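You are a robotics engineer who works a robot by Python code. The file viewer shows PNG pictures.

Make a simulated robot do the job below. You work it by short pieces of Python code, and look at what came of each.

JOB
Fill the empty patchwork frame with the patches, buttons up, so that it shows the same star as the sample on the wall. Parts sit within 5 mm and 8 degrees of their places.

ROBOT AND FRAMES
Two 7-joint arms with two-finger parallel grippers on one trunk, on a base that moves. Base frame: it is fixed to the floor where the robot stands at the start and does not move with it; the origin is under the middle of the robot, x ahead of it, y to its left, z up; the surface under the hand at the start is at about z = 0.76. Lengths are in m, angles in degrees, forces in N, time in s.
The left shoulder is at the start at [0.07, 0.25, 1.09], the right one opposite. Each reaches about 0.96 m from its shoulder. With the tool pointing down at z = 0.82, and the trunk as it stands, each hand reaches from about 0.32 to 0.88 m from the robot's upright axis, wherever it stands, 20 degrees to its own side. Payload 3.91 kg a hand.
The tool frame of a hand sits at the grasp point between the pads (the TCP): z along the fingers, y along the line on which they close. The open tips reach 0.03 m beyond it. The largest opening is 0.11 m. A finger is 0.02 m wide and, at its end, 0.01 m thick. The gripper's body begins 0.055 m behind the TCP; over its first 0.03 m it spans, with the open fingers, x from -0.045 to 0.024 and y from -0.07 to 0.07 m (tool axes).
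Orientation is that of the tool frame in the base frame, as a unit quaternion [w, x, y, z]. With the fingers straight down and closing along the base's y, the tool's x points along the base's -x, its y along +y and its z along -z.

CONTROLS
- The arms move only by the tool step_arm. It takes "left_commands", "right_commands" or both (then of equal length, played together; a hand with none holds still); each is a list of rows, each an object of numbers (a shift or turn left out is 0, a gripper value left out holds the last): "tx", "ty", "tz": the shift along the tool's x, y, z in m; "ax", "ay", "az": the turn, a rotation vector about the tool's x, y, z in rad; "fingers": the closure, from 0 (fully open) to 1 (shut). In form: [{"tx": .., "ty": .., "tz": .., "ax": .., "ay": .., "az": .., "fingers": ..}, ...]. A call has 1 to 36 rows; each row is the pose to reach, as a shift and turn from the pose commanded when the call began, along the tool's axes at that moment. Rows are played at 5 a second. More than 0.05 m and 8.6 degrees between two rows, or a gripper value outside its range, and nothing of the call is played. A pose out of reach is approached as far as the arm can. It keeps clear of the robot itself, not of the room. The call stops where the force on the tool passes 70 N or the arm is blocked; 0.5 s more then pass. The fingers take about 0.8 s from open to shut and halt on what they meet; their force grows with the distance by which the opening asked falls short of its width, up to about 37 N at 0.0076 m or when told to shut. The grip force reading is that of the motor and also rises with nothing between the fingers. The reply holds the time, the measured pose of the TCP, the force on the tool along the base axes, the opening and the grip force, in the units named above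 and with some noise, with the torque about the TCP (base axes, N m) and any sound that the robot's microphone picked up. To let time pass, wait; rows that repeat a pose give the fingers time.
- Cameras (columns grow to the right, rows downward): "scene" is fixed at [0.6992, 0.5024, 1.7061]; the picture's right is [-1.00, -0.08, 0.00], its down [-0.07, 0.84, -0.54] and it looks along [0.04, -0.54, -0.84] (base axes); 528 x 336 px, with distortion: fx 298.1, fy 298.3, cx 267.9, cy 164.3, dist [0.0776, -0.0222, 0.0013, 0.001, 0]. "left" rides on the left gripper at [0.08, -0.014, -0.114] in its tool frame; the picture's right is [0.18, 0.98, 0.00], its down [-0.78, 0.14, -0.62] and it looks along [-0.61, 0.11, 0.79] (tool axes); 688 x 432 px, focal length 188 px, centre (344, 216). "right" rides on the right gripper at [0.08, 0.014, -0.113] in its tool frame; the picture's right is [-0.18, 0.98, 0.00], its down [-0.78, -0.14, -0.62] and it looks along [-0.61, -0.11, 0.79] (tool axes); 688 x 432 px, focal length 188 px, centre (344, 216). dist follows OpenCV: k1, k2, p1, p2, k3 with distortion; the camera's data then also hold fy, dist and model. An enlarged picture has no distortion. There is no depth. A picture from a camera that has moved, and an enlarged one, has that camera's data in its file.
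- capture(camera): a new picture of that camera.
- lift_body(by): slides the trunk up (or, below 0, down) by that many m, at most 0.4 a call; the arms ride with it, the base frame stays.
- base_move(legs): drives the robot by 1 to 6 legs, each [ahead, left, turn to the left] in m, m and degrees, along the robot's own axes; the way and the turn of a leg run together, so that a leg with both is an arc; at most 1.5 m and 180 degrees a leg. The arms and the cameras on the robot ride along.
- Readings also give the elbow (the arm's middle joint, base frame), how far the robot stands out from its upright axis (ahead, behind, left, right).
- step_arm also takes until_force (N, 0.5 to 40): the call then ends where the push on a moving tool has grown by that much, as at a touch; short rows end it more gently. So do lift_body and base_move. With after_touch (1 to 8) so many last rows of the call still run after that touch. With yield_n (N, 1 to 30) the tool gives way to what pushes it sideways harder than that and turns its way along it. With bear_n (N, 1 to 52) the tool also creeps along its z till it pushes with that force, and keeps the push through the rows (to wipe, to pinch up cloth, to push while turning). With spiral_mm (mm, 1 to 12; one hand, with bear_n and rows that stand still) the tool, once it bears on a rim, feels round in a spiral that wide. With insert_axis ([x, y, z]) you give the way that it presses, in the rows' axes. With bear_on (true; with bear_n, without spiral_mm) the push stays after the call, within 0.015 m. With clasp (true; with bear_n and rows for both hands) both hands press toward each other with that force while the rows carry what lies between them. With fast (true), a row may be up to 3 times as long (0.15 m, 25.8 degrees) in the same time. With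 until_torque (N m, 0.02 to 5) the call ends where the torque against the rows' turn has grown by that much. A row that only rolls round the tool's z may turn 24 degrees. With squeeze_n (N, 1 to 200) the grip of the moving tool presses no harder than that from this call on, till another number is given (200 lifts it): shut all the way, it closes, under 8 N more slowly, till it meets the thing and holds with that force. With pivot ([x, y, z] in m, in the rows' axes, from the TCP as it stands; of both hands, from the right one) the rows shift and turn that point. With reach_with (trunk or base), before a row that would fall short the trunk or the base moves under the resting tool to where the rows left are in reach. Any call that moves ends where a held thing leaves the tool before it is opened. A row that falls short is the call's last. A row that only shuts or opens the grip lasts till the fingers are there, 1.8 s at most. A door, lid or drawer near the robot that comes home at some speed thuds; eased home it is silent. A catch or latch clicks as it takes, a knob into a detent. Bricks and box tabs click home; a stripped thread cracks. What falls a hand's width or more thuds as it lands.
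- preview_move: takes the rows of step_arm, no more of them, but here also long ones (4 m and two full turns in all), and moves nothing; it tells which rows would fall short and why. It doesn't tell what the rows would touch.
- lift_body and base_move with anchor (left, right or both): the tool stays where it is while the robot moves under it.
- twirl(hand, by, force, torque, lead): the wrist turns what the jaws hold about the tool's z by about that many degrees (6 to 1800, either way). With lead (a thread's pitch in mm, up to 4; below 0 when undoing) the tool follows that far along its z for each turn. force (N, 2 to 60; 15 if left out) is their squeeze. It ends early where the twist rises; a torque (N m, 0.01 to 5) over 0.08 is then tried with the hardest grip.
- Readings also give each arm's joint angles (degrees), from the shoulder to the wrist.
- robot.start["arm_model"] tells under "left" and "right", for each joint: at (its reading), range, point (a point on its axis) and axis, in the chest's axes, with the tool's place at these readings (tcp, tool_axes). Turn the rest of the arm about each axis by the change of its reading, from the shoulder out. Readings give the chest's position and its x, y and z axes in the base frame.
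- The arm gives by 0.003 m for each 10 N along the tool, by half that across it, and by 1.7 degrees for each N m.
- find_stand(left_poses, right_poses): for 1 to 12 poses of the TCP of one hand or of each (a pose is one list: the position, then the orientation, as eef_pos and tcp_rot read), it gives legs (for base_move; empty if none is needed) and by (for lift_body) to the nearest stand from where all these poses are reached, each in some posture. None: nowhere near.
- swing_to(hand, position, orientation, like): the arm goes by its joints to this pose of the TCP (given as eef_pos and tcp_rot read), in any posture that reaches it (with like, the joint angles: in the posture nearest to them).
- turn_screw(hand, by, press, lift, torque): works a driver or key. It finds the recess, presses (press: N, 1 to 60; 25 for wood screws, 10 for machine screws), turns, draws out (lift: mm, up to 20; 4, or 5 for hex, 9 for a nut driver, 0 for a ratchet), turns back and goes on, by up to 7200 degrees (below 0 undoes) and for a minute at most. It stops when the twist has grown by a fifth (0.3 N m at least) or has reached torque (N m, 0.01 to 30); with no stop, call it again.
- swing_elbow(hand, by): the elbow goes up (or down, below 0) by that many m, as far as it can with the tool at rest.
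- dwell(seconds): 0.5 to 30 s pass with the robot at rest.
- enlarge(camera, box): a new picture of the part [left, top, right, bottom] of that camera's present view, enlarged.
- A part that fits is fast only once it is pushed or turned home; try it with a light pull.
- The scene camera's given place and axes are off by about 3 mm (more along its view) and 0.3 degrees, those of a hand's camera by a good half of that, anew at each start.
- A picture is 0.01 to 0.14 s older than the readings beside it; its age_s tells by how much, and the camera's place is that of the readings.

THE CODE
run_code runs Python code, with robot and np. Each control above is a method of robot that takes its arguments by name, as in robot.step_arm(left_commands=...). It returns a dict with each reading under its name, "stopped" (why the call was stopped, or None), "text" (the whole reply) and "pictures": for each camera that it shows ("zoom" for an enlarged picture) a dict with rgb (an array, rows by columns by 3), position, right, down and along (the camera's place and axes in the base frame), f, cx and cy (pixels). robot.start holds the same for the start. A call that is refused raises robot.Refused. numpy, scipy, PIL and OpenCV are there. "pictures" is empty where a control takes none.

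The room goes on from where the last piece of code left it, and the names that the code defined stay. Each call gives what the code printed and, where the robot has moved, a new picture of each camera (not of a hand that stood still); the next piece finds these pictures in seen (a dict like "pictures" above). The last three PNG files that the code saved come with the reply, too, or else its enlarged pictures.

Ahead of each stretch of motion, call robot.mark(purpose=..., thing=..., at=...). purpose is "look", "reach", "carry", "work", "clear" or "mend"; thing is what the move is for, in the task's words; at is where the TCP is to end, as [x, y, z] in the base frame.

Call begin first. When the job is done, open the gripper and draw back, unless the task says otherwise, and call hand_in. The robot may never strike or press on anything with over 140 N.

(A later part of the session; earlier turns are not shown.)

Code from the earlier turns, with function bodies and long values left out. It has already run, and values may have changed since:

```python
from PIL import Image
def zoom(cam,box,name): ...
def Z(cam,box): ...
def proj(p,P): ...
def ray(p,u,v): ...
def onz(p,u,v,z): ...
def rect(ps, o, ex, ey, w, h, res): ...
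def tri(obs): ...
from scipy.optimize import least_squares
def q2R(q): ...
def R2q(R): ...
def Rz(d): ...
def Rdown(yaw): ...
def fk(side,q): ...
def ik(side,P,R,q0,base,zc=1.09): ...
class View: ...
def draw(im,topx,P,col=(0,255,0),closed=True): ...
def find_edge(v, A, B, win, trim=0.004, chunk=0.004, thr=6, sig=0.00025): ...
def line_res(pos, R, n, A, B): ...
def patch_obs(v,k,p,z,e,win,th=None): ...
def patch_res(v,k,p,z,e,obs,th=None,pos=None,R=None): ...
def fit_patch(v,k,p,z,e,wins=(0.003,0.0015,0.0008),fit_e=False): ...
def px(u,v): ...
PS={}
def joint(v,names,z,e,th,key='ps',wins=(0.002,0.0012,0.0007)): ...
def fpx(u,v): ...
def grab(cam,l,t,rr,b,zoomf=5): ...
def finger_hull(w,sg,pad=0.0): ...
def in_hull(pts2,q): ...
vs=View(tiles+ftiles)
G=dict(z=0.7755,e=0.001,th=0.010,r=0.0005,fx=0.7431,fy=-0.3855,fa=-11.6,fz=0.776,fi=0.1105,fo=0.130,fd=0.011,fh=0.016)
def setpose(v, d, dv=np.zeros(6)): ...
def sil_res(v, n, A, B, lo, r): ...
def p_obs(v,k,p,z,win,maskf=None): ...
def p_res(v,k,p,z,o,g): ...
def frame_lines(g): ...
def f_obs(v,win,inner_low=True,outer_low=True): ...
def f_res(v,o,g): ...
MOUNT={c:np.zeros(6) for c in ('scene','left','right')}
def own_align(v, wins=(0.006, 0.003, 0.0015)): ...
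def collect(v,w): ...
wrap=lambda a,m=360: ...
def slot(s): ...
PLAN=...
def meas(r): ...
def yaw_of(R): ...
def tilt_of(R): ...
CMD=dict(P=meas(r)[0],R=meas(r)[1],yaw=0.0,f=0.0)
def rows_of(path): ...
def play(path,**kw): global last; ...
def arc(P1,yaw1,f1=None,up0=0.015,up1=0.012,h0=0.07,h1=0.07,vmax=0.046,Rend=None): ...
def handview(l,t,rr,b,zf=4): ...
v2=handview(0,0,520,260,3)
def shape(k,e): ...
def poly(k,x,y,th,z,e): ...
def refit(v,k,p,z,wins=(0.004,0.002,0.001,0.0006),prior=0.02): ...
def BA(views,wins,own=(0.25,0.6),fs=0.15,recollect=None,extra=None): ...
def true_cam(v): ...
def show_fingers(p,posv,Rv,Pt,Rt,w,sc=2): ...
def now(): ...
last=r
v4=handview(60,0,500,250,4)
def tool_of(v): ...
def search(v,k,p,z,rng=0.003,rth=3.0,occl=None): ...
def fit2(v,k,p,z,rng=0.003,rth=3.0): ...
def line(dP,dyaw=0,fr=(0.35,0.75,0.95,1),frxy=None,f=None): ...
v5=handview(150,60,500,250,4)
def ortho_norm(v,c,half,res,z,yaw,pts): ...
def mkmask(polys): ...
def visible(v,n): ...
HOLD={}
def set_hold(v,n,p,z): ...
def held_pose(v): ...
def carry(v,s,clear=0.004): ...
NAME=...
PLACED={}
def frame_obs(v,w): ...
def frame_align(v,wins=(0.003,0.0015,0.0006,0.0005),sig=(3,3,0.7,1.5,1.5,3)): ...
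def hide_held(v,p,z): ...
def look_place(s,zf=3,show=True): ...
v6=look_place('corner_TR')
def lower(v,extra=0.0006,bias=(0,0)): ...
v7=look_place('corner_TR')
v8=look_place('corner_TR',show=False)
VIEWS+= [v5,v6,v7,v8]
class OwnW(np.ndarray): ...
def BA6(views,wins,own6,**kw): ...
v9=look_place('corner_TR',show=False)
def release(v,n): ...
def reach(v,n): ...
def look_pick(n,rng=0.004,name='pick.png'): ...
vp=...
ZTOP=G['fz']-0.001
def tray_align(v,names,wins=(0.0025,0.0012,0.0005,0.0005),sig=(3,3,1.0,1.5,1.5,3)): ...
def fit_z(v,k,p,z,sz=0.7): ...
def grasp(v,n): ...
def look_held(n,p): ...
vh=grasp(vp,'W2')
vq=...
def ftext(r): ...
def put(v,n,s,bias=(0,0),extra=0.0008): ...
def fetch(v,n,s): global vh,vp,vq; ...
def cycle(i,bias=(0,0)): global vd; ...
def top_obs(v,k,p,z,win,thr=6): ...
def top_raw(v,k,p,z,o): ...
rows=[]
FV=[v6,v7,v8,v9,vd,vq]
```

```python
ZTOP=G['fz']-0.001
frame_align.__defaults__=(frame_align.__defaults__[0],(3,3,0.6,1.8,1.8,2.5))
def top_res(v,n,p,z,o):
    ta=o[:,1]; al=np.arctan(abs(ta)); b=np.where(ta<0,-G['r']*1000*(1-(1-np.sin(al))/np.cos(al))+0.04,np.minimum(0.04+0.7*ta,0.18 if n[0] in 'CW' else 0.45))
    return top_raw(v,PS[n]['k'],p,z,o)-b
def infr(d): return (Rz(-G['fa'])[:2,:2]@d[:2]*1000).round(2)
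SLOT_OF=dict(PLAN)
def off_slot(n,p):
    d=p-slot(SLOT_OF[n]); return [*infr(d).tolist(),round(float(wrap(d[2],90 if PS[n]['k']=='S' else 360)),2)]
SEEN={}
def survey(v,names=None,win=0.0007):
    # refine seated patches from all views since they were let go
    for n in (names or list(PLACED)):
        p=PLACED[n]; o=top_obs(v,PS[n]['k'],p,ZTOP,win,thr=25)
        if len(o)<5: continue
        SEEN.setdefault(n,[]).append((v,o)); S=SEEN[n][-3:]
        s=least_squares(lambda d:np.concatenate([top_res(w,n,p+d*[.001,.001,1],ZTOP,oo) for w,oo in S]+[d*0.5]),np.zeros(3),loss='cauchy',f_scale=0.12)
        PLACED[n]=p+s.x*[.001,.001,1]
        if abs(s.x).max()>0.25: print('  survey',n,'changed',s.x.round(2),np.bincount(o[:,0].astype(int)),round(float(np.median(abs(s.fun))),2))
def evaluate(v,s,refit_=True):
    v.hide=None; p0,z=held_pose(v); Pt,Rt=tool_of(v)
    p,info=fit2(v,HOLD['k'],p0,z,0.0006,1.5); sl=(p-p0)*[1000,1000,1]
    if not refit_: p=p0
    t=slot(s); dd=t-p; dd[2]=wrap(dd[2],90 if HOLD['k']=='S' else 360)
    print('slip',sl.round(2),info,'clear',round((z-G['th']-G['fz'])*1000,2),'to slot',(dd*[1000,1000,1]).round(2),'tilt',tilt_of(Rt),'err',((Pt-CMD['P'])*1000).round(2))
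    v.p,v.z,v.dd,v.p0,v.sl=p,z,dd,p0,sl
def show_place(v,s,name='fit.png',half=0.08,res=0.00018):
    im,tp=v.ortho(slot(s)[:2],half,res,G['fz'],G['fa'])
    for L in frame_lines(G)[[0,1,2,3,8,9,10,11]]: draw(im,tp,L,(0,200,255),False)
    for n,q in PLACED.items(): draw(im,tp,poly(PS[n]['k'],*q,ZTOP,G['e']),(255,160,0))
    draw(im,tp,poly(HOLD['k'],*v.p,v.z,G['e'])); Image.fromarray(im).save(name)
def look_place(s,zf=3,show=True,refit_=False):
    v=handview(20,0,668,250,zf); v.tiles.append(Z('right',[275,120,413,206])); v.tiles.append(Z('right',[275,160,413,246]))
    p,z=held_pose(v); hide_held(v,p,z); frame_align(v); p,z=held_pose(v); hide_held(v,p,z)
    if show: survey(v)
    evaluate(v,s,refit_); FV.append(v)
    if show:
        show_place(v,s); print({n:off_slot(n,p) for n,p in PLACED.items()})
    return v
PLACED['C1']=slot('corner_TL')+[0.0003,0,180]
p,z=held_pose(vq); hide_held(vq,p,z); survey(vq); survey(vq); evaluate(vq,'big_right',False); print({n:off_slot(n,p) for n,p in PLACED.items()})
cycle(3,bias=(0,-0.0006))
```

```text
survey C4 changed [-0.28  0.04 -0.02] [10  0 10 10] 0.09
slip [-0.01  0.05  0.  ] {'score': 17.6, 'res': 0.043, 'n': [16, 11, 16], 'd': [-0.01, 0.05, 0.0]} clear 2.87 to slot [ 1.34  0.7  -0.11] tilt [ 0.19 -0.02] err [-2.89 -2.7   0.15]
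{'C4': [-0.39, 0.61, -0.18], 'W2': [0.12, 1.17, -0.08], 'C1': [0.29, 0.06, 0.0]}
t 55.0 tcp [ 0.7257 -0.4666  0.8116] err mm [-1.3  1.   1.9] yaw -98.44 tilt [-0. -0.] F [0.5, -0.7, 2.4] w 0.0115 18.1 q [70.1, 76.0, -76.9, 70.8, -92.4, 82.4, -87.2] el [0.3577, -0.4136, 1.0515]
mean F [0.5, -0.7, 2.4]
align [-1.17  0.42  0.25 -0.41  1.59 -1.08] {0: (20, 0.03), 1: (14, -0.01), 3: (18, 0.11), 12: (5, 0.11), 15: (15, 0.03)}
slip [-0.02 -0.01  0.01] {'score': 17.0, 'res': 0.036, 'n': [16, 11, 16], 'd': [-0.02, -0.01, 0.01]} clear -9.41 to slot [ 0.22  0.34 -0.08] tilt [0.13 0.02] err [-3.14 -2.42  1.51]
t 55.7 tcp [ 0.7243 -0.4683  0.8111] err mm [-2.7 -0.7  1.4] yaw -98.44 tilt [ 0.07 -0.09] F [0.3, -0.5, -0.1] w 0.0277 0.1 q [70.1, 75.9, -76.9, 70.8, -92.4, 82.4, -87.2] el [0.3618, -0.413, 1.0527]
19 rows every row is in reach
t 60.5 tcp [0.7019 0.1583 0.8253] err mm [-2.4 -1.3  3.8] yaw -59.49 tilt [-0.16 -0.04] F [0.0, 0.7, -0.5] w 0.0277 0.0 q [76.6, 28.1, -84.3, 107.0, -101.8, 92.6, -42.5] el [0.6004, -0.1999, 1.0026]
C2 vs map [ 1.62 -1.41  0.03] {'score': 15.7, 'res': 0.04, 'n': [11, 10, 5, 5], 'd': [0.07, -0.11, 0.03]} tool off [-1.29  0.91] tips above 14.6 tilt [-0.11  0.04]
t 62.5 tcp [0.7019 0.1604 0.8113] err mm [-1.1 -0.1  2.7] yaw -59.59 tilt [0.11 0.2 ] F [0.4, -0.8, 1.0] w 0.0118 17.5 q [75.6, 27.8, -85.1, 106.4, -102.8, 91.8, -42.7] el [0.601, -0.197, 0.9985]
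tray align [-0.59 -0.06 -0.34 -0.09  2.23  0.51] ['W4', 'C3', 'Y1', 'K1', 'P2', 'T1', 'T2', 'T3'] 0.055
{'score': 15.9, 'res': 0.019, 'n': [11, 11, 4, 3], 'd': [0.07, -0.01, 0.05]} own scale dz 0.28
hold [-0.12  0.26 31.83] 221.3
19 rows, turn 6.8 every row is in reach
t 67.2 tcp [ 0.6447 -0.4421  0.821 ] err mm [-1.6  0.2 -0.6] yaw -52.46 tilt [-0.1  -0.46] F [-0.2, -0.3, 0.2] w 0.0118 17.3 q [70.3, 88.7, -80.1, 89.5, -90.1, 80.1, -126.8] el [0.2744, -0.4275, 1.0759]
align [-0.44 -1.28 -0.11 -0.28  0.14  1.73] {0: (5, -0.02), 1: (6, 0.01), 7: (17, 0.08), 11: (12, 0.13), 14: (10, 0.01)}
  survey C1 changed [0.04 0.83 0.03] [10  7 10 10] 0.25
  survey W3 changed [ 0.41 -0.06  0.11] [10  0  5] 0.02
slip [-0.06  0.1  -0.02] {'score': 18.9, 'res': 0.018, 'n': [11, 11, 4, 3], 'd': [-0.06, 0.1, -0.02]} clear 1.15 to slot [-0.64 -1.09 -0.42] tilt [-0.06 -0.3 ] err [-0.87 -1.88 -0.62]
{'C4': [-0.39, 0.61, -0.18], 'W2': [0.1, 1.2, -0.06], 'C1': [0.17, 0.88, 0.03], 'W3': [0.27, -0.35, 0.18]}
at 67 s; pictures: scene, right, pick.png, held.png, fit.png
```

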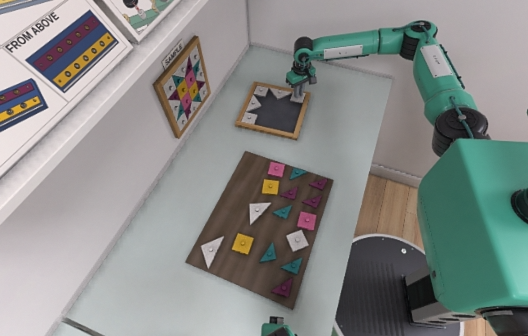

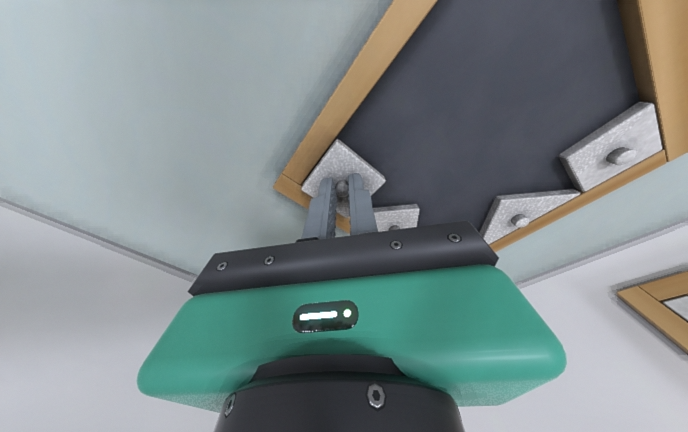

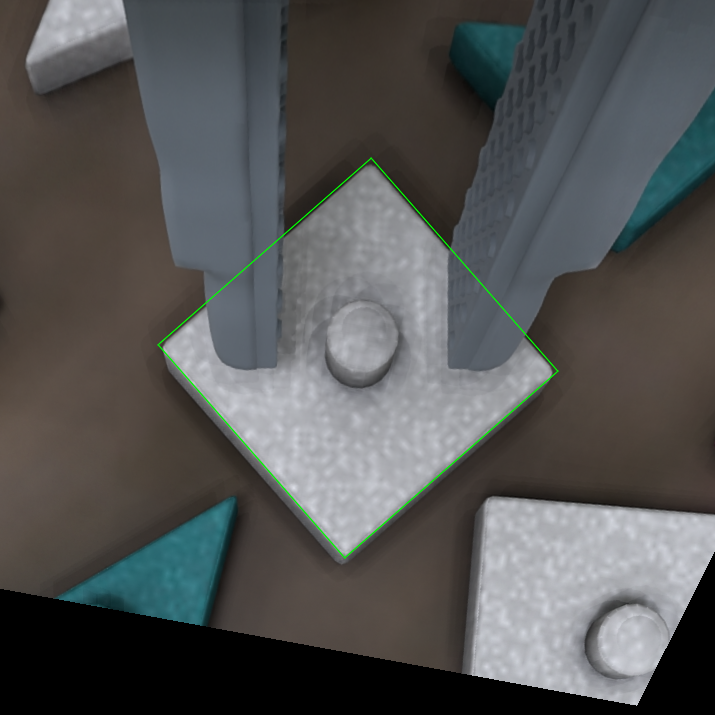

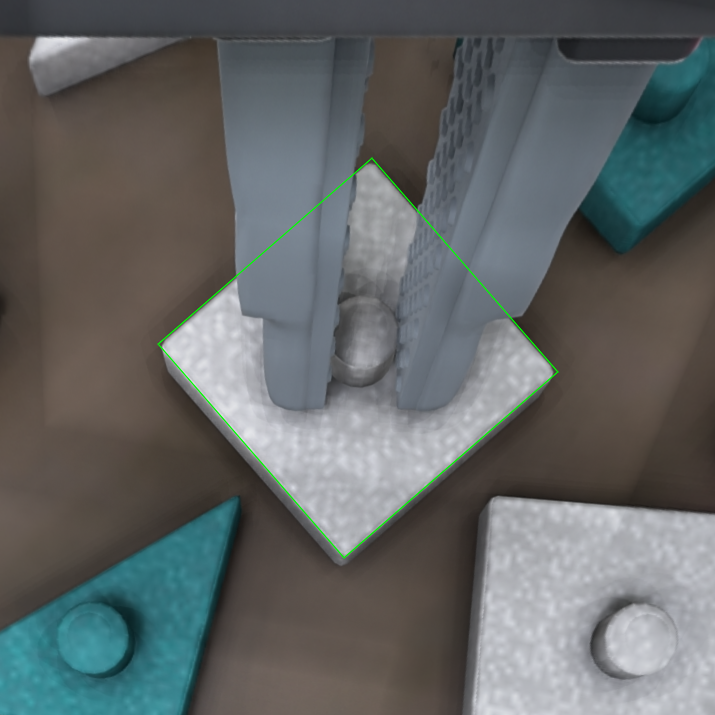

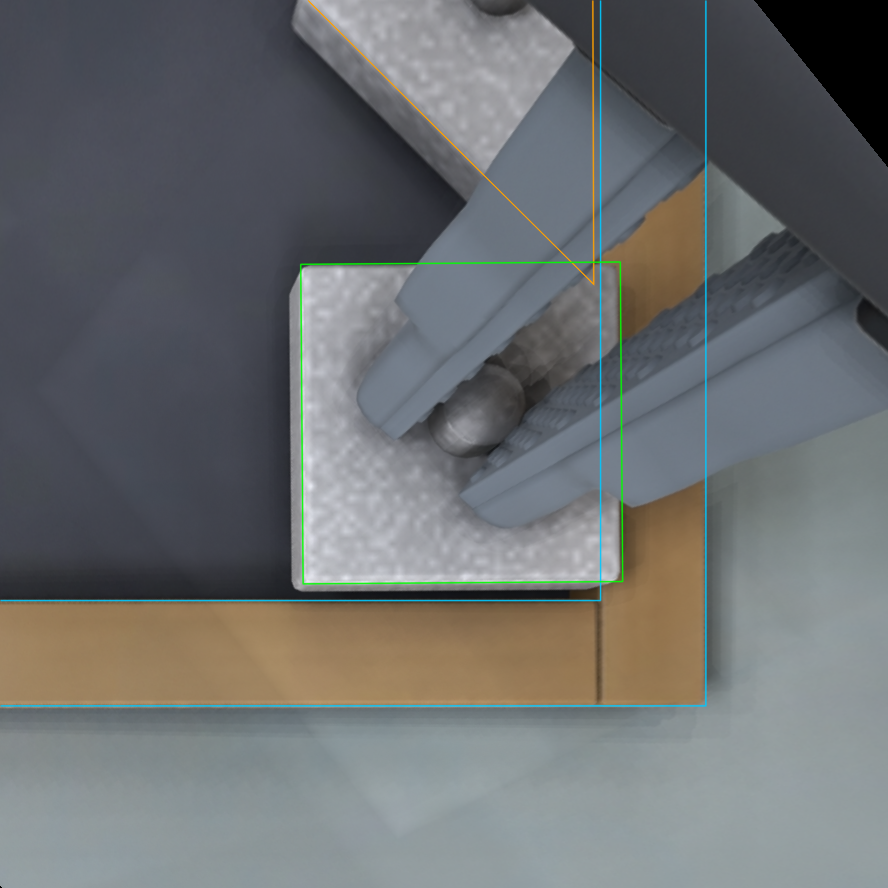

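```python
ERR_F=np.array([-0.00155,-0.0023,0.0])
def carry(v,s,clear=0.003):
    Pt,Rt=tool_of(v); p,z=held_pose(v); t=slot(s)
    d=wrap(t[2]-p[2],90 if HOLD['k']=='S' else 360)
    if HOLD['n']=='P1' and d>0: d-=360
    off=Rz(d)@Rt@HOLD['P']; Pe=np.array([t[0],t[1],G['fz']+clear+G['th']])-off
    path=arc(Pe-ERR_F,CMD['yaw']+d,1.0,Rend=Rz(d)@CMD['R'],up0=0.016,up1=0.012,h0=0.05,h1=0.05)
    path.append(path[-1])
    pv=robot.preview_move(right_commands=rows_of(path))['text']; print(len(path),'rows, turn',round(d,1),pv)
    assert 'every row' in pv
    robot.mark(purpose='carry',thing=NAME[HOLD['n'][0]],at=[float(Pe[0]),float(Pe[1]),float(Pe[2]-clear-G['fd'])])
    return play(path)
cycle(4,bias=(-0.0001,-0.0001))
```

```text
t 68.5 tcp [ 0.6428 -0.4431  0.8111] err mm [-2.7  0.4  1.5] yaw -52.87 tilt [-0.05  0.15] F [1.4, -1.5, 1.1] w 0.0118 17.6 q [69.3, 88.6, -80.6, 89.6, -90.6, 78.5, -126.0] el [0.2759, -0.4275, 1.0746]
mean F [1.4, -1.5, 1.1]
align [-0.4   0.07  0.36  0.04 -2.27  1.06] {0: (5, -0.02), 1: (2, 0.0), 7: (16, 0.03), 11: (10, 0.03), 14: (2, 0.03)}
slip [ 0.33 -0.07  0.24] {'score': 16.5, 'res': 0.016, 'n': [11, 11, 4, 0], 'd': [0.18, -0.07, -0.01]} clear -10.13 to slot [0.7  0.41 0.16] tilt [-0.28  0.22] err [-1.59 -1.89  0.02]
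t 69.1 tcp [ 0.643  -0.4424  0.8111] err mm [-2.5  1.1  1.5] yaw -52.87 tilt [-0.    0.26] F [0.3, -1.2, 0.2] w 0.0278 0.0 q [69.3, 88.6, -80.7, 89.7, -90.6, 78.4, -126.0] el [0.2759, -0.4275, 1.0746]
21 rows every row is in reach
t 74.3 tcp [0.8971 0.2338 0.825 ] err mm [-3.7 -0.   2. ] yaw -59.33 tilt [-0. -0.] F [0.0, -0.4, -0.2] w 0.0278 0.0 q [81.3, 4.7, -83.8, 55.8, -100.4, 89.4, -70.1] el [0.6455, -0.0447, 1.0231]
W1 vs map [-2.8  -0.99  0.  ] {'score': 16.3, 'res': 0.019, 'n': [10, 21, 6], 'd': [-0.0, 0.01, 0.0]} tool off [-2.57 -0.45] tips above 14.9 tilt [-0.04  0.14]
t 76.4 tcp [0.8971 0.2326 0.8134] err mm [-1.1 -0.8  3.6] yaw -59.33 tilt [0.06 0.1 ] F [0.5, -0.8, 0.4] w 0.0117 20.3 q [80.3, 4.8, -84.3, 56.0, -100.8, 88.6, -69.9] el [0.6429, -0.0413, 1.0199]
tray align [-1.06 -0.84  0.76 -0.09  3.25  0.  ] ['W4', 'Y1', 'T1'] 0.033
{'score': 16.4, 'res': 0.013, 'n': [15, 22, 3], 'd': [0.04, 0.01, 0.08]} own scale dz 0.55
hold [-0.22  0.36 32.32] 177.5
20 rows, turn 5.3 every row is in reach
t 81.3 tcp [ 0.6515 -0.3602  0.8237] err mm [-2.3 -0.3  0.4] yaw -54.0 tilt [-0.1 -0.2] F [0.4, 0.4, -0.4] w 0.0117 19.9 q [70.3, 86.8, -79.7, 100.3, -92.8, 80.8, -112.4] el [0.2871, -0.4271, 1.0736]
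align [0.22 0.52 0.16 0.23 3.02 0.81] {2: (26, 0.0), 7: (27, -0.0), 11: (20, -0.0), 14: (18, 0.0)}
  survey C1 changed [-0.06 -0.37  0.04] [10] 0.17
  survey C2 changed [0.7  0.27 1.43] [ 0 10  2] 0.13
slip [-0.03  0.15 -0.01] {'score': 18.1, 'res': 0.006, 'n': [15, 22, 3], 'd': [-0.03, -0.0, -0.01]} clear 2.57 to slot [-0.55  0.26  0.02] tilt [ 0.08 -0.  ] err [-1.07 -2.61 -0.43]
{'C4': [-0.39, 0.61, -0.18], 'W2': [0.1, 1.2, -0.06], 'C1': [0.18, 0.5, 0.08], 'W3': [0.27, -0.35, 0.18], 'C2': [0.03, -0.14, 1.27]}
at 81 s; pictures: scene, right, pick.png, held.png, fit.png
```

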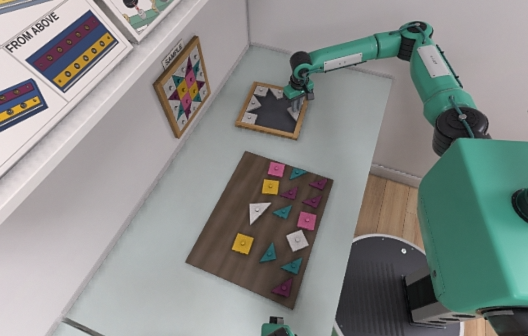

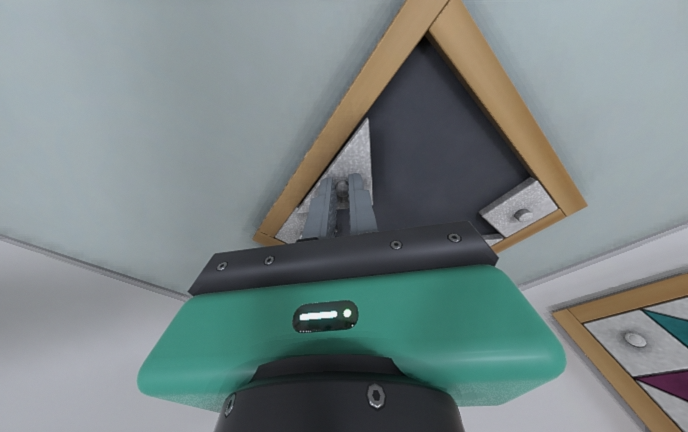

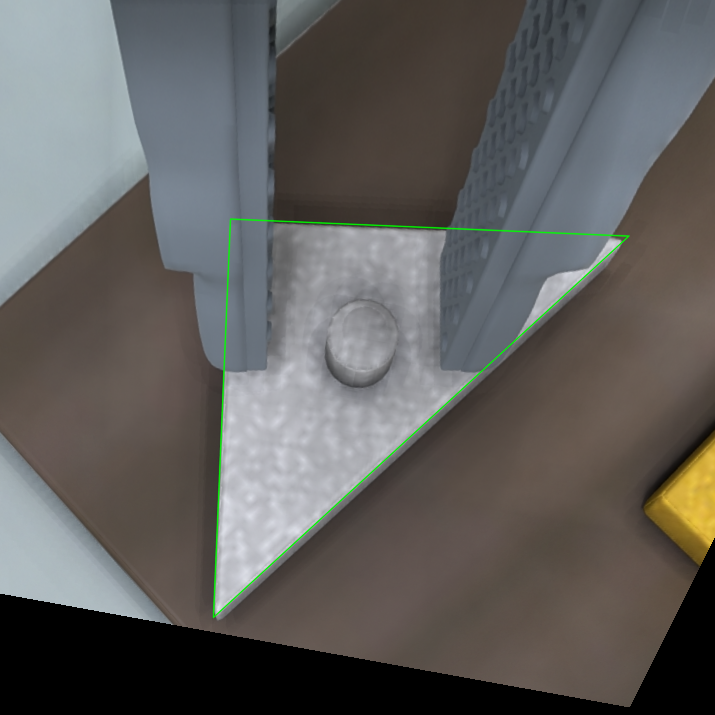

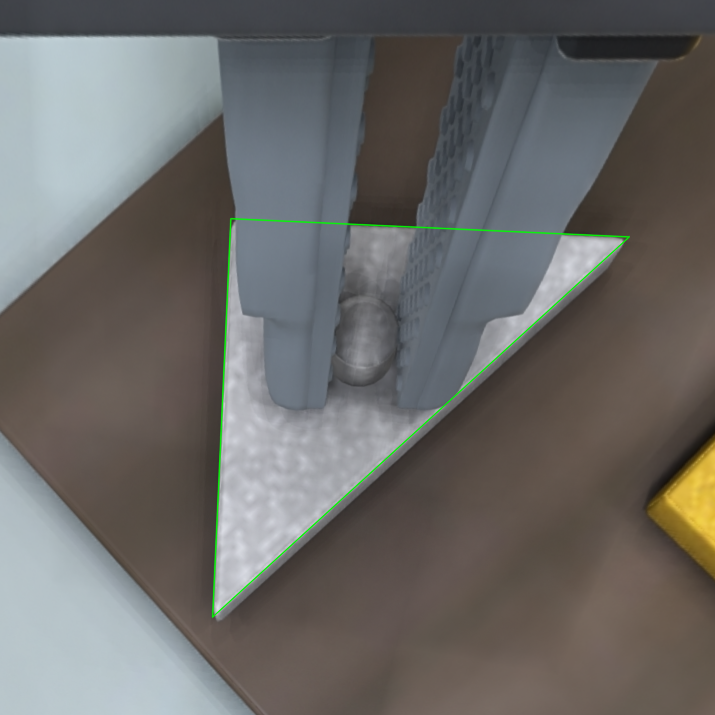

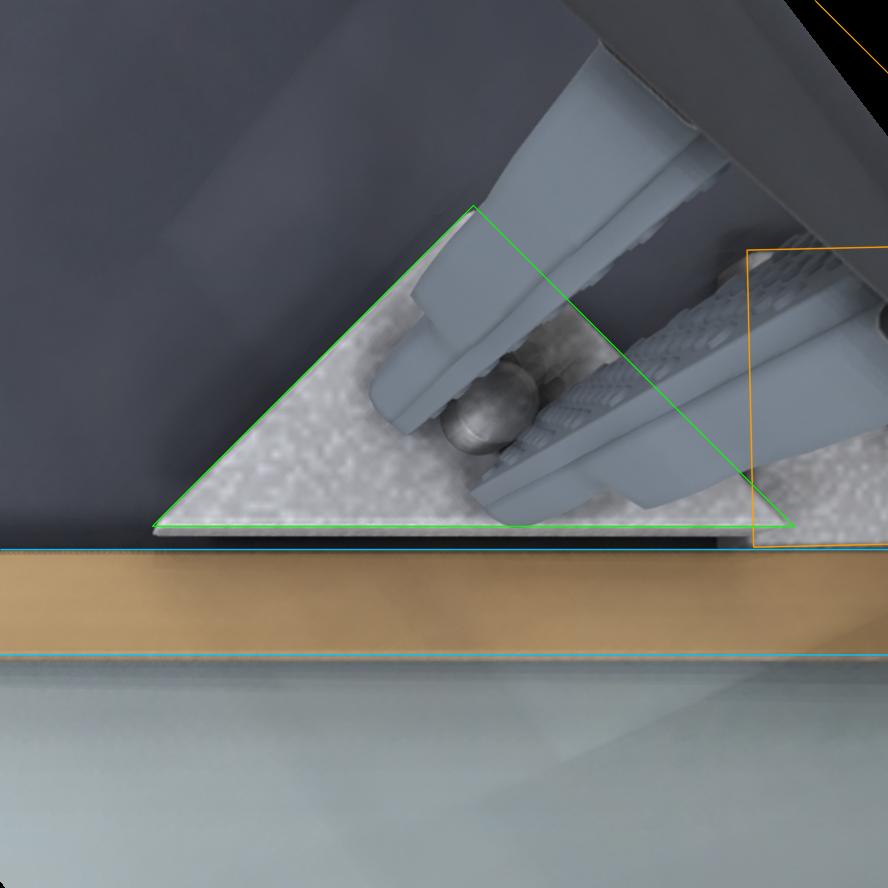

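```python
def blocked(Q,me):
    q=(Q[:,:2]-[G['fx'],G['fy']])@Rz(G['fa'])[:2,:2]; b=abs(q).max(1)>G['fi']
    for n,p in PLACED.items():
        if n!=me: b|=in_hull(poly(PS[n]['k'],*p,0,0)[:,:2],Q[:,:2])
    return b
def survey(v,names=None,win=0.0007):
    for n in (names or list(PLACED)):
        p=PLACED[n]; k=PS[n]['k']; o=top_obs(v,k,p,ZTOP,win,thr=25)
        if len(o)<5: continue
        V=poly(k,*p,ZTOP,G['e']); i=o[:,0].astype(int); u=V[(i+1)%len(V)]-V[i]; u/=np.linalg.norm(u,axis=1)[:,None]
        d=np.c_[o[:,2:4],np.ones(len(o))]@v.R.T; Q=v.pos+d*((ZTOP-v.pos[2])/d[:,2])[:,None]
        bl=blocked(Q+0.004*np.c_[u[:,1],-u[:,0],u[:,2]],n)
        o=o[((o[:,1]<-0.05)|~bl)&(o[:,5]>o[:,6]-(0 if n[0] in 'CWYK' else 300))&(np.linalg.norm(Q-v.pos,axis=1)<0.25)]
        if len(o)<5: continue
        SEEN.setdefault(n,[]).append((v,o)); S=SEEN[n][-4:]; p0=P_DOWN.setdefault(n,p.copy())
        s=least_squares(lambda d:np.concatenate([top_res(w,n,p+d*[.001,.001,1],ZTOP,oo) for w,oo in S]+[(d+(p-p0)*[1000,1000,1])*0.5]),np.zeros(3),loss='soft_l1',f_scale=0.12)
        PLACED[n]=p+s.x*[.001,.001,1]
        if abs(s.x).max()>0.25: print('  survey',n,'changed',s.x.round(2),np.bincount(o[:,0].astype(int)),round(float(np.median(abs(s.fun))),2))
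P_DOWN={}
PLACED['C2']=vd.p.copy(); SEEN['C2']=[]; SEEN['C1']=[]; PLACED['C1']=slot('corner_TL')+[0.0003,0.0002,180]
for v in FV[-3:]:
    if v is not vd: v.hide=None if v is not vq else v.hide
p,z=held_pose(vq); hide_held(vq,p,z); survey(vq,['C1','C2']); vq.hide=None
print({n:off_slot(n,p) for n,p in PLACED.items()})
cycle(5,bias=(0.0001,-0.0003))
```

```text
{'C4': [-0.39, 0.61, -0.18], 'W2': [0.1, 1.2, -0.06], 'C1': [0.25, 0.26, 0.0], 'W3': [0.27, -0.35, 0.18], 'C2': [-0.6, -0.54, -0.16]}
t 82.6 tcp [ 0.6502 -0.3606  0.8107] err mm [-3.1 -0.6  0.8] yaw -54.0 tilt [-0.05 -0.1 ] F [0.1, 0.3, 1.8] w 0.0117 20.4 q [69.2, 86.6, -80.3, 100.2, -93.2, 79.1, -112.3] el [0.2904, -0.4279, 1.0732]
mean F [0.1, 0.3, 1.8]
align [-1.21 -0.19  0.56  0.25  2.33 -0.64] {2: (25, 0.0), 7: (27, -0.01), 11: (9, -0.14), 14: (19, 0.0)}
slip [ 0.66 -0.97 -0.01] {'score': 14.8, 'res': 0.046, 'n': [14, 22, 3], 'd': [0.21, -0.52, -0.01]} clear -9.26 to slot [0.99 0.05 0.  ] tilt [0.12 0.02] err [-2.14 -2.35  1.08]
t 83.3 tcp [ 0.651  -0.3611  0.8113] err mm [-2.3 -1.1  1.4] yaw -54.0 tilt [-0.05 -0.1 ] F [-0.4, 1.3, -0.4] w 0.028 0.1 q [69.2, 86.5, -80.3, 100.2, -93.3, 79.2, -112.2] el [0.2899, -0.4305, 1.0729]
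17 rows every row is in reach
t 87.7 tcp [0.6309 0.1813 0.8234] err mm [-2.1 -0.5  1.5] yaw -37.34 tilt [0.07 0.22] F [0.6, 1.0, 0.0] w 0.028 0.0 q [75.9, 26.4, -86.2, 116.8, -102.6, 93.5, -52.9] el [0.606, -0.1873, 0.9984]
C3 vs map [-0.81  0.11  0.01] {'score': 16.5, 'res': 0.018, 'n': [11, 8, 7, 3], 'd': [0.04, 0.06, 0.01]} tool off [-1.06 -0.  ] tips above 14.06 tilt [0.03 0.38]
t 89.7 tcp [0.6295 0.1815 0.8125] err mm [-2.4 -0.3  2.9] yaw -37.34 tilt [-0. -0.] F [-0.5, -0.1, -0.2] w 0.0118 19.8 q [74.9, 26.5, -87.1, 116.6, -104.0, 92.6, -53.1] el [0.5995, -0.1903, 0.9919]
tray align [-0.16  0.31  0.72 -0.61  0.01  0.25] ['K1', 'P1', 'P2', 'T1', 'T2'] 0.05
{'score': 16.0, 'res': 0.031, 'n': [11, 11, 2, 5], 'd': [-0.05, -0.06, 0.0]} own scale dz 0.9
hold [ 0.05  0.1  32.48] -116.84
16 rows, turn -37.1 every row is in reach
t 93.8 tcp [ 0.6772 -0.2802  0.8247] err mm [-2.3  0.7  1.3] yaw -74.31 tilt [ 0.09 -0.07] F [0.9, 0.0, -0.3] w 0.0118 19.1 q [70.1, 80.0, -78.1, 105.3, -95.4, 83.3, -80.4] el [0.334, -0.4193, 1.0596]
align [ 0.18 -0.34  0.01 -0.59 -2.93  0.47] {1: (1, -0.04), 3: (17, 0.0), 6: (28, 0.02), 10: (23, 0.06)}
slip [0.   0.08 0.02] {'score': 18.1, 'res': 0.025, 'n': [11, 11, 2, 5], 'd': [0.0, 0.08, 0.02]} clear 3.24 to slot [ 0.58  0.5  -0.25] tilt [-0.21  0.07] err [-2.26 -2.85  0.24]
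{'C4': [-0.39, 0.61, -0.18], 'W2': [0.1, 1.2, -0.06], 'C1': [0.02, 0.24, -0.11], 'W3': [0.27, -0.35, 0.18], 'C2': [-0.6, -0.54, -0.16], 'W1': [-0.96, -0.25, -0.0]}
at 94 s; pictures: scene, right, pick.png, held.png, fit.png
```

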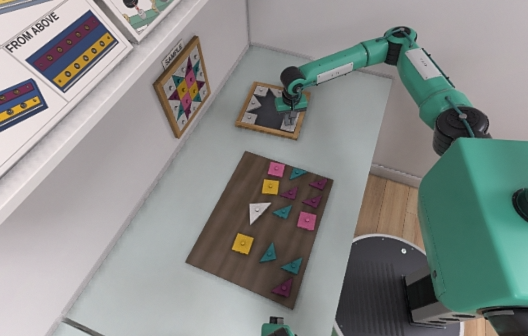

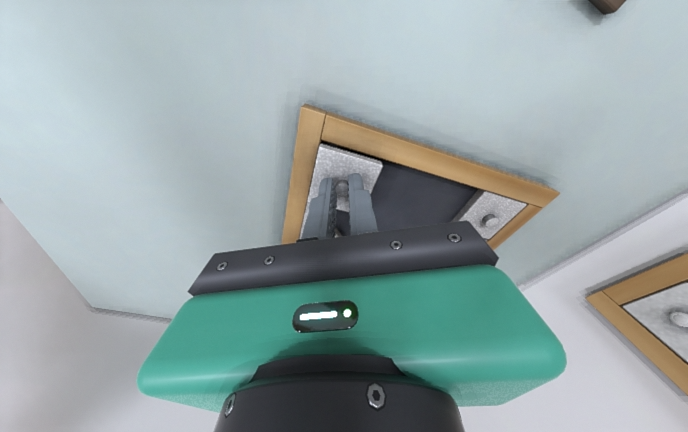

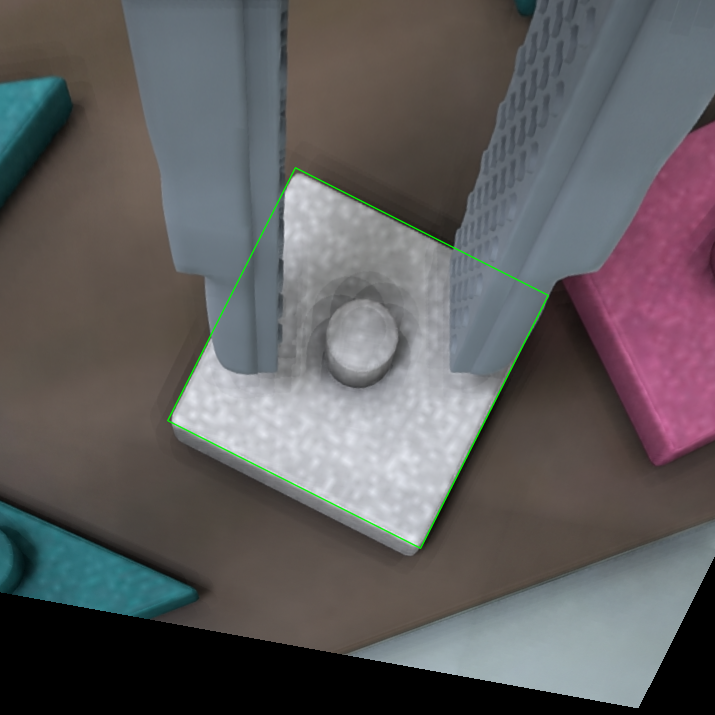

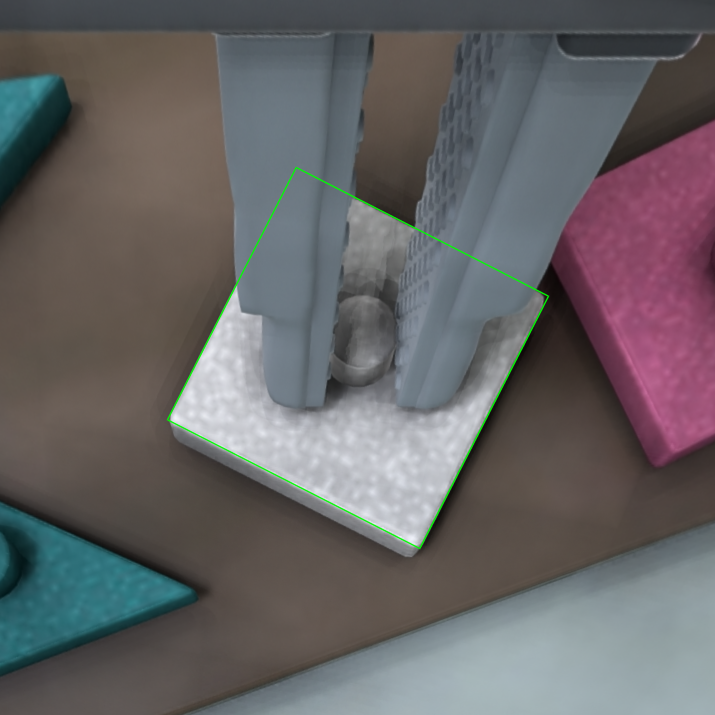

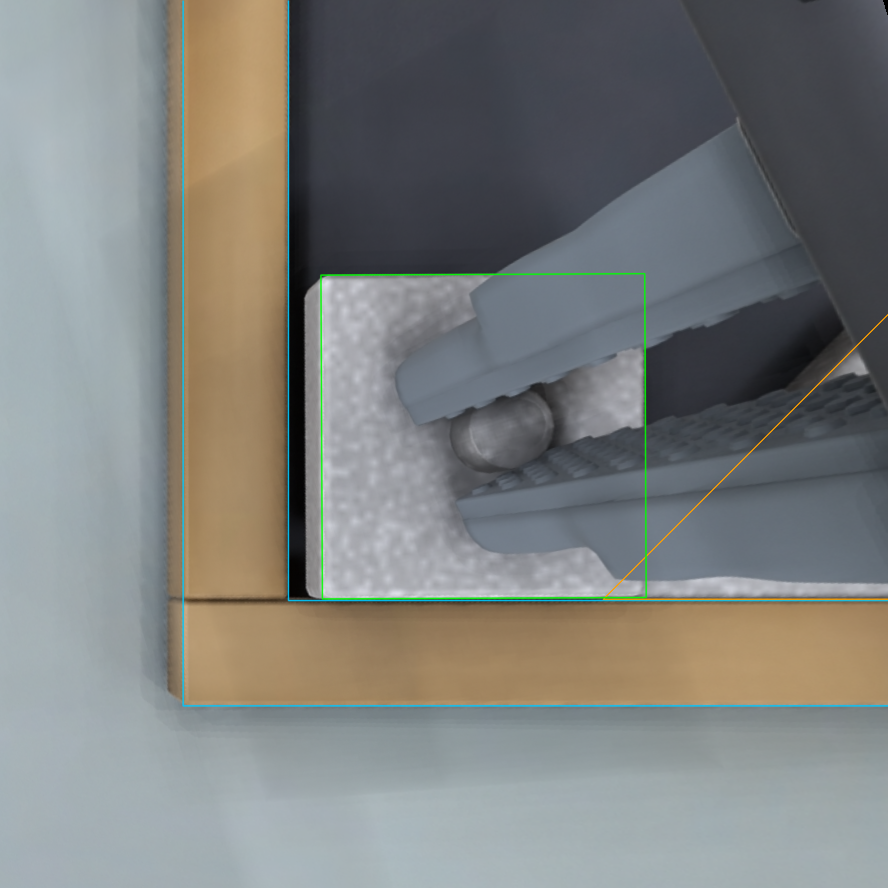

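```python
cycle(6,bias=(0.0005,-0.0002))
```

```text
t 95.2 tcp [ 0.6785 -0.281   0.8109] err mm [-2.  -0.4  1.5] yaw -74.89 tilt [-0. -0.] F [-0.8, -1.2, 2.3] w 0.0118 20.0 q [68.9, 79.4, -78.7, 104.7, -96.2, 81.8, -79.9] el [0.3353, -0.4165, 1.0573]
mean F [-0.8, -1.2, 2.3]
align [-0.55  0.37 -0.9  -0.04  0.07  1.06] {3: (15, -0.0), 6: (28, 0.01), 10: (15, 0.02)}
slip [ 0.06  0.2  -0.02] {'score': 14.5, 'res': 0.08, 'n': [7, 11, 2, 5], 'd': [0.06, 0.2, -0.02]} clear -10.43 to slot [-0.32 -0.42  0.26] tilt [0.05 0.08] err [-2.29 -2.22  0.58]
t 95.8 tcp [ 0.6775 -0.2819  0.8098] err mm [-3.  -1.3  0.4] yaw -74.89 tilt [ 0.09 -0.07] F [0.3, -0.8, 0.3] w 0.0279 0.1 q [68.8, 79.4, -78.7, 104.6, -96.1, 81.7, -80.0] el [0.3353, -0.4165, 1.0573]
13 rows every row is in reach
t 99.5 tcp [0.7673 0.0913 0.8243] err mm [-2.3  1.2  1.9] yaw -23.65 tilt [-0.02 -0.11] F [-0.2, -0.1, 0.6] w 0.0279 0.0 q [78.0, 33.9, -83.9, 98.7, -100.2, 90.7, -92.2] el [0.5844, -0.2359, 1.0122]
W4 vs map [ 0.13 -0.62 -0.07] {'score': 15.7, 'res': 0.059, 'n': [11, 24, 10], 'd': [-0.07, -0.07, -0.07]} tool off [-1.66 -0.77] tips above 15.04 tilt [-0.18 -0.09]
t 101.3 tcp [0.7646 0.0892 0.8126] err mm [-3.4 -0.1  3.5] yaw -23.65 tilt [ 0.11 -0.02] F [0.0, -0.4, 0.5] w 0.0121 12.4 q [76.9, 34.0, -84.5, 98.7, -101.1, 89.7, -92.3] el [0.5839, -0.2332, 1.0109]
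tray align [-0.29 -0.04 -0.87  2.03  4.5   0.17] ['Y1', 'Y2', 'K2', 'P2', 'P4', 'T1', 'T3'] 0.066
{'score': 16.9, 'res': 0.039, 'n': [9, 24, 9], 'd': [-0.02, 0.13, 0.06]} own scale dz 0.37
hold [-0.67  0.34 31.99] 122.03
14 rows, turn -64.8 every row is in reach
t 105.5 tcp [ 0.7593 -0.2891  0.8252] err mm [-2.7 -1.2  2.2] yaw -88.54 tilt [-0.08 -0.08] F [0.0, -0.2, -0.5] w 0.012 18.2 q [73.2, 69.2, -77.9, 89.7, -95.9, 86.1, -71.5] el [0.4026, -0.3954, 1.0422]
align [-1.14  1.07  0.   -0.07 -0.59 -0.48] {1: (8, 0.0), 3: (15, -0.01), 6: (28, 0.02), 10: (23, 0.06)}
  survey C1 changed [ 0.11 -0.71  0.1 ] [ 0  8 10 10] 0.13
  survey W1 changed [-0.26 -0.06  0.15] [15  9] 0.04
  survey C3 changed [-0.34 -0.04  0.24] [ 0 10 10  8] 0.11
slip [-0.01  0.05 -0.09] {'score': 18.2, 'res': 0.045, 'n': [9, 24, 9], 'd': [-0.01, 0.2, -0.09]} clear 3.76 to slot [0.76 0.58 0.02] tilt [-0.04  0.  ] err [-2.39 -2.67  0.76]
{'C4': [-0.39, 0.61, -0.18], 'W2': [0.13, 1.22, -0.12], 'C1': [0.28, -0.43, -0.01], 'W3': [0.27, -0.35, 0.18], 'C2': [-0.6, -0.54, -0.16], 'W1': [-1.21, -0.36, 0.15], 'C3': [-0.09, 0.36, -0.01]}
at 106 s; pictures: scene, right, pick.png, held.png, fit.png
```

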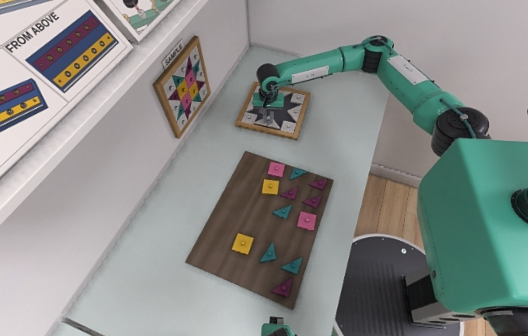

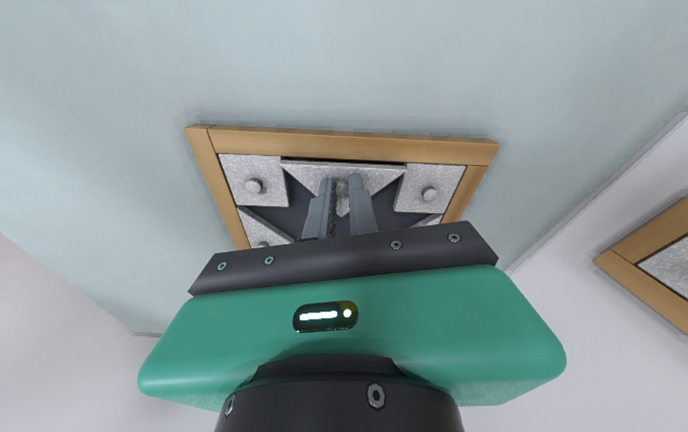

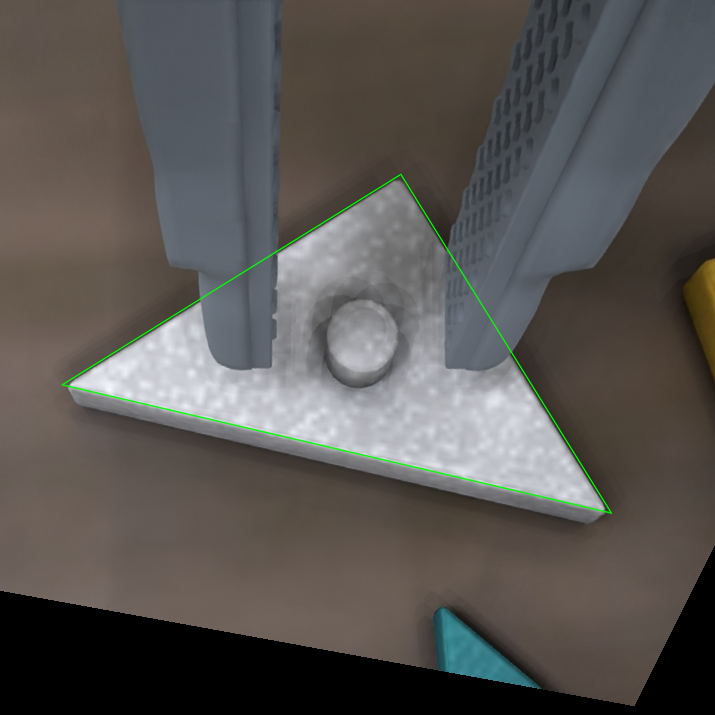

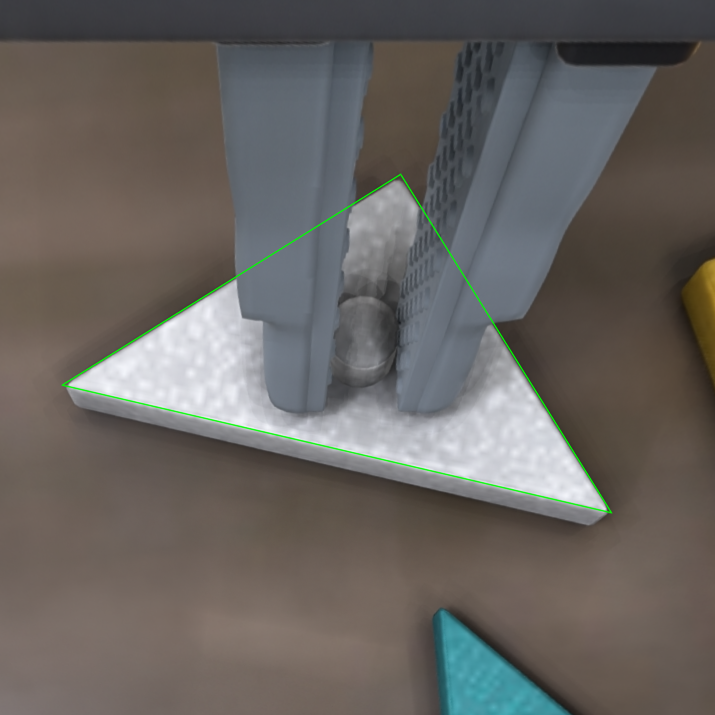

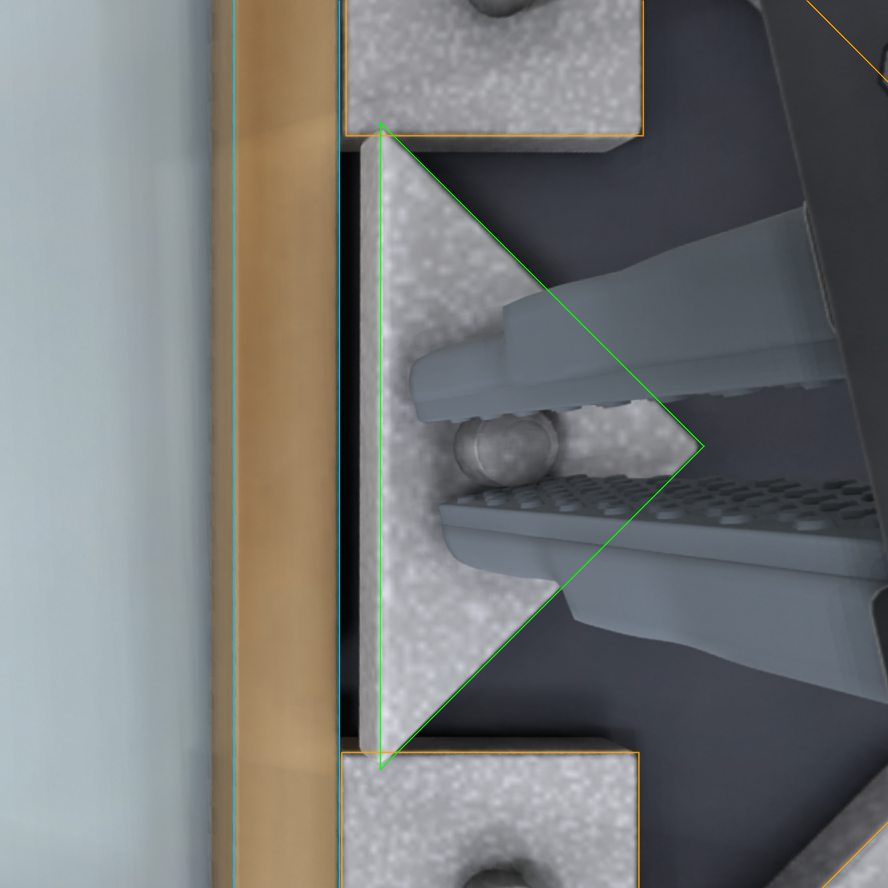

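```python
SCV=[]
_look_pick=look_pick
def look_pick(n,**kw):
    s_=View([Z('scene',[229,78,317,134]),Z('scene',[229,92,317,148])]); s_.cam='scene'; setpose(s_,MOUNT['scene'],vs.dv); SCV.append(s_)
    return _look_pick(n,**kw)
cycle(7,bias=(0.0002,-0.0002))
im,tp=SCV[-1].ortho([G['fx'],G['fy']],0.14,0.0003,ZTOP,G['fa'])
for n,q in PLACED.items(): draw(im,tp,poly(PS[n]['k'],*q,ZTOP,G['e']),(255,160,0))
for L in frame_lines(G)[[0,1,2,3]]: draw(im,tp,L,(0,200,255),False)
Image.fromarray(im).save('sc.png')
```

```text
t 106.9 tcp [ 0.7606 -0.2867  0.8107] err mm [-2.3  0.8  2.3] yaw -88.38 tilt [-0. -0.] F [0.6, -1.8, 1.9] w 0.012 18.4 q [72.0, 68.8, -78.3, 89.2, -96.4, 84.7, -71.6] el [0.4052, -0.3964, 1.0422]
mean F [0.6, -1.8, 1.9]
align [ 0.01  0.93 -0.22 -0.08 -0.27 -1.09] {1: (6, 0.01), 3: (13, 0.01), 6: (28, -0.01), 10: (9, 0.35)}
slip [-0.08 -0.08  0.01] {'score': 12.2, 'res': 0.023, 'n': [9, 6, 9], 'd': [-0.08, -0.23, -0.24]} clear -9.44 to slot [ 0.35 -0.27  0.01] tilt [0.02 0.08] err [-2.91 -2.16  2.08]
t 107.5 tcp [ 0.7605 -0.2883  0.8102] err mm [-2.4 -0.8  1.8] yaw -88.38 tilt [ 0.08 -0.08] F [0.7, 0.7, -0.1] w 0.0279 0.2 q [72.0, 68.8, -78.3, 89.1, -96.4, 84.6, -71.7] el [0.4052, -0.3964, 1.0422]
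13 rows every row is in reach
t 111.1 tcp [0.6794 0.0885 0.8219] err mm [-2.6 -0.1  1. ] yaw -59.75 tilt [0.31 0.08] F [-0.7, -0.1, -0.5] w 0.0279 0.0 q [75.0, 38.8, -83.3, 114.8, -101.8, 92.4, -45.2] el [0.5641, -0.2623, 1.0031]
T3 vs map [0.94 0.14 0.01] {'score': 11.3, 'res': 0.03, 'n': [8, 6, 8], 'd': [-0.01, -0.06, 0.01]} tool off [-1.13  0.15] tips above 13.55 tilt [0.11 0.16]
t 113.3 tcp [0.6791 0.0873 0.8106] err mm [-1.8 -1.4  1.5] yaw -59.75 tilt [-0.1   0.06] F [0.9, 0.6, 0.2] w 0.0119 20.0 q [74.1, 38.8, -84.0, 114.7, -103.2, 91.5, -45.3] el [0.564, -0.2635, 0.9986]
tray align [-0.63  0.59  1.01 -1.79  1.2   0.18] ['Y1', 'K1', 'P2', 'P3', 'T1'] 0.059
{'score': 10.5, 'res': 0.009, 'n': [10, 4, 11], 'd': [0.07, -0.1, -0.14]} own scale dz -0.1
hold [ 0.26  0.19 31.9 ] -49.06
16 rows, turn 7.4 every row is in reach
t 117.2 tcp [ 0.8207 -0.3569  0.8255] err mm [-2.5  0.2  2.6] yaw -52.46 tilt [ 0.21 -0.1 ] F [-0.7, -0.1, 0.3] w 0.0119 19.8 q [75.6, 62.0, -78.3, 68.1, -95.7, 86.4, -122.1] el [0.4478, -0.3759, 1.0408]
align [-0.38 -0.49  1.64 -0.95 -0.54  0.46] {0: (16, 0.01), 1: (11, -0.01), 2: (12, 0.0), 3: (16, 0.01)}
  survey W3 changed [-0.47 -0.29 -0.19] [ 8  0 11] 0.06
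  survey W1 changed [-0.03 -0.32  0.05] [13 17 14] 0.18
slip [-0.02  0.11  0.  ] {'score': 12.0, 'res': 0.013, 'n': [10, 4, 11], 'd': [0.13, 0.11, -0.25]} clear 4.33 to slot [ 0.68 -0.74  0.07] tilt [ 0.1  -0.09] err [-2.16 -1.77  1.33]
{'C4': [-0.44, 0.62, -0.13], 'W2': [0.11, 1.25, -0.15], 'C1': [0.25, -0.29, -0.12], 'W3': [-0.13, -0.73, -0.01], 'C2': [-0.6, -0.54, -0.16], 'W1': [-1.17, -0.68, 0.2], 'C3': [-0.08, 0.39, 0.1], 'W4': [-0.46, 0.2, 0.17]}
at 117 s; pictures: scene, right, held.png, fit.png, sc.png
```

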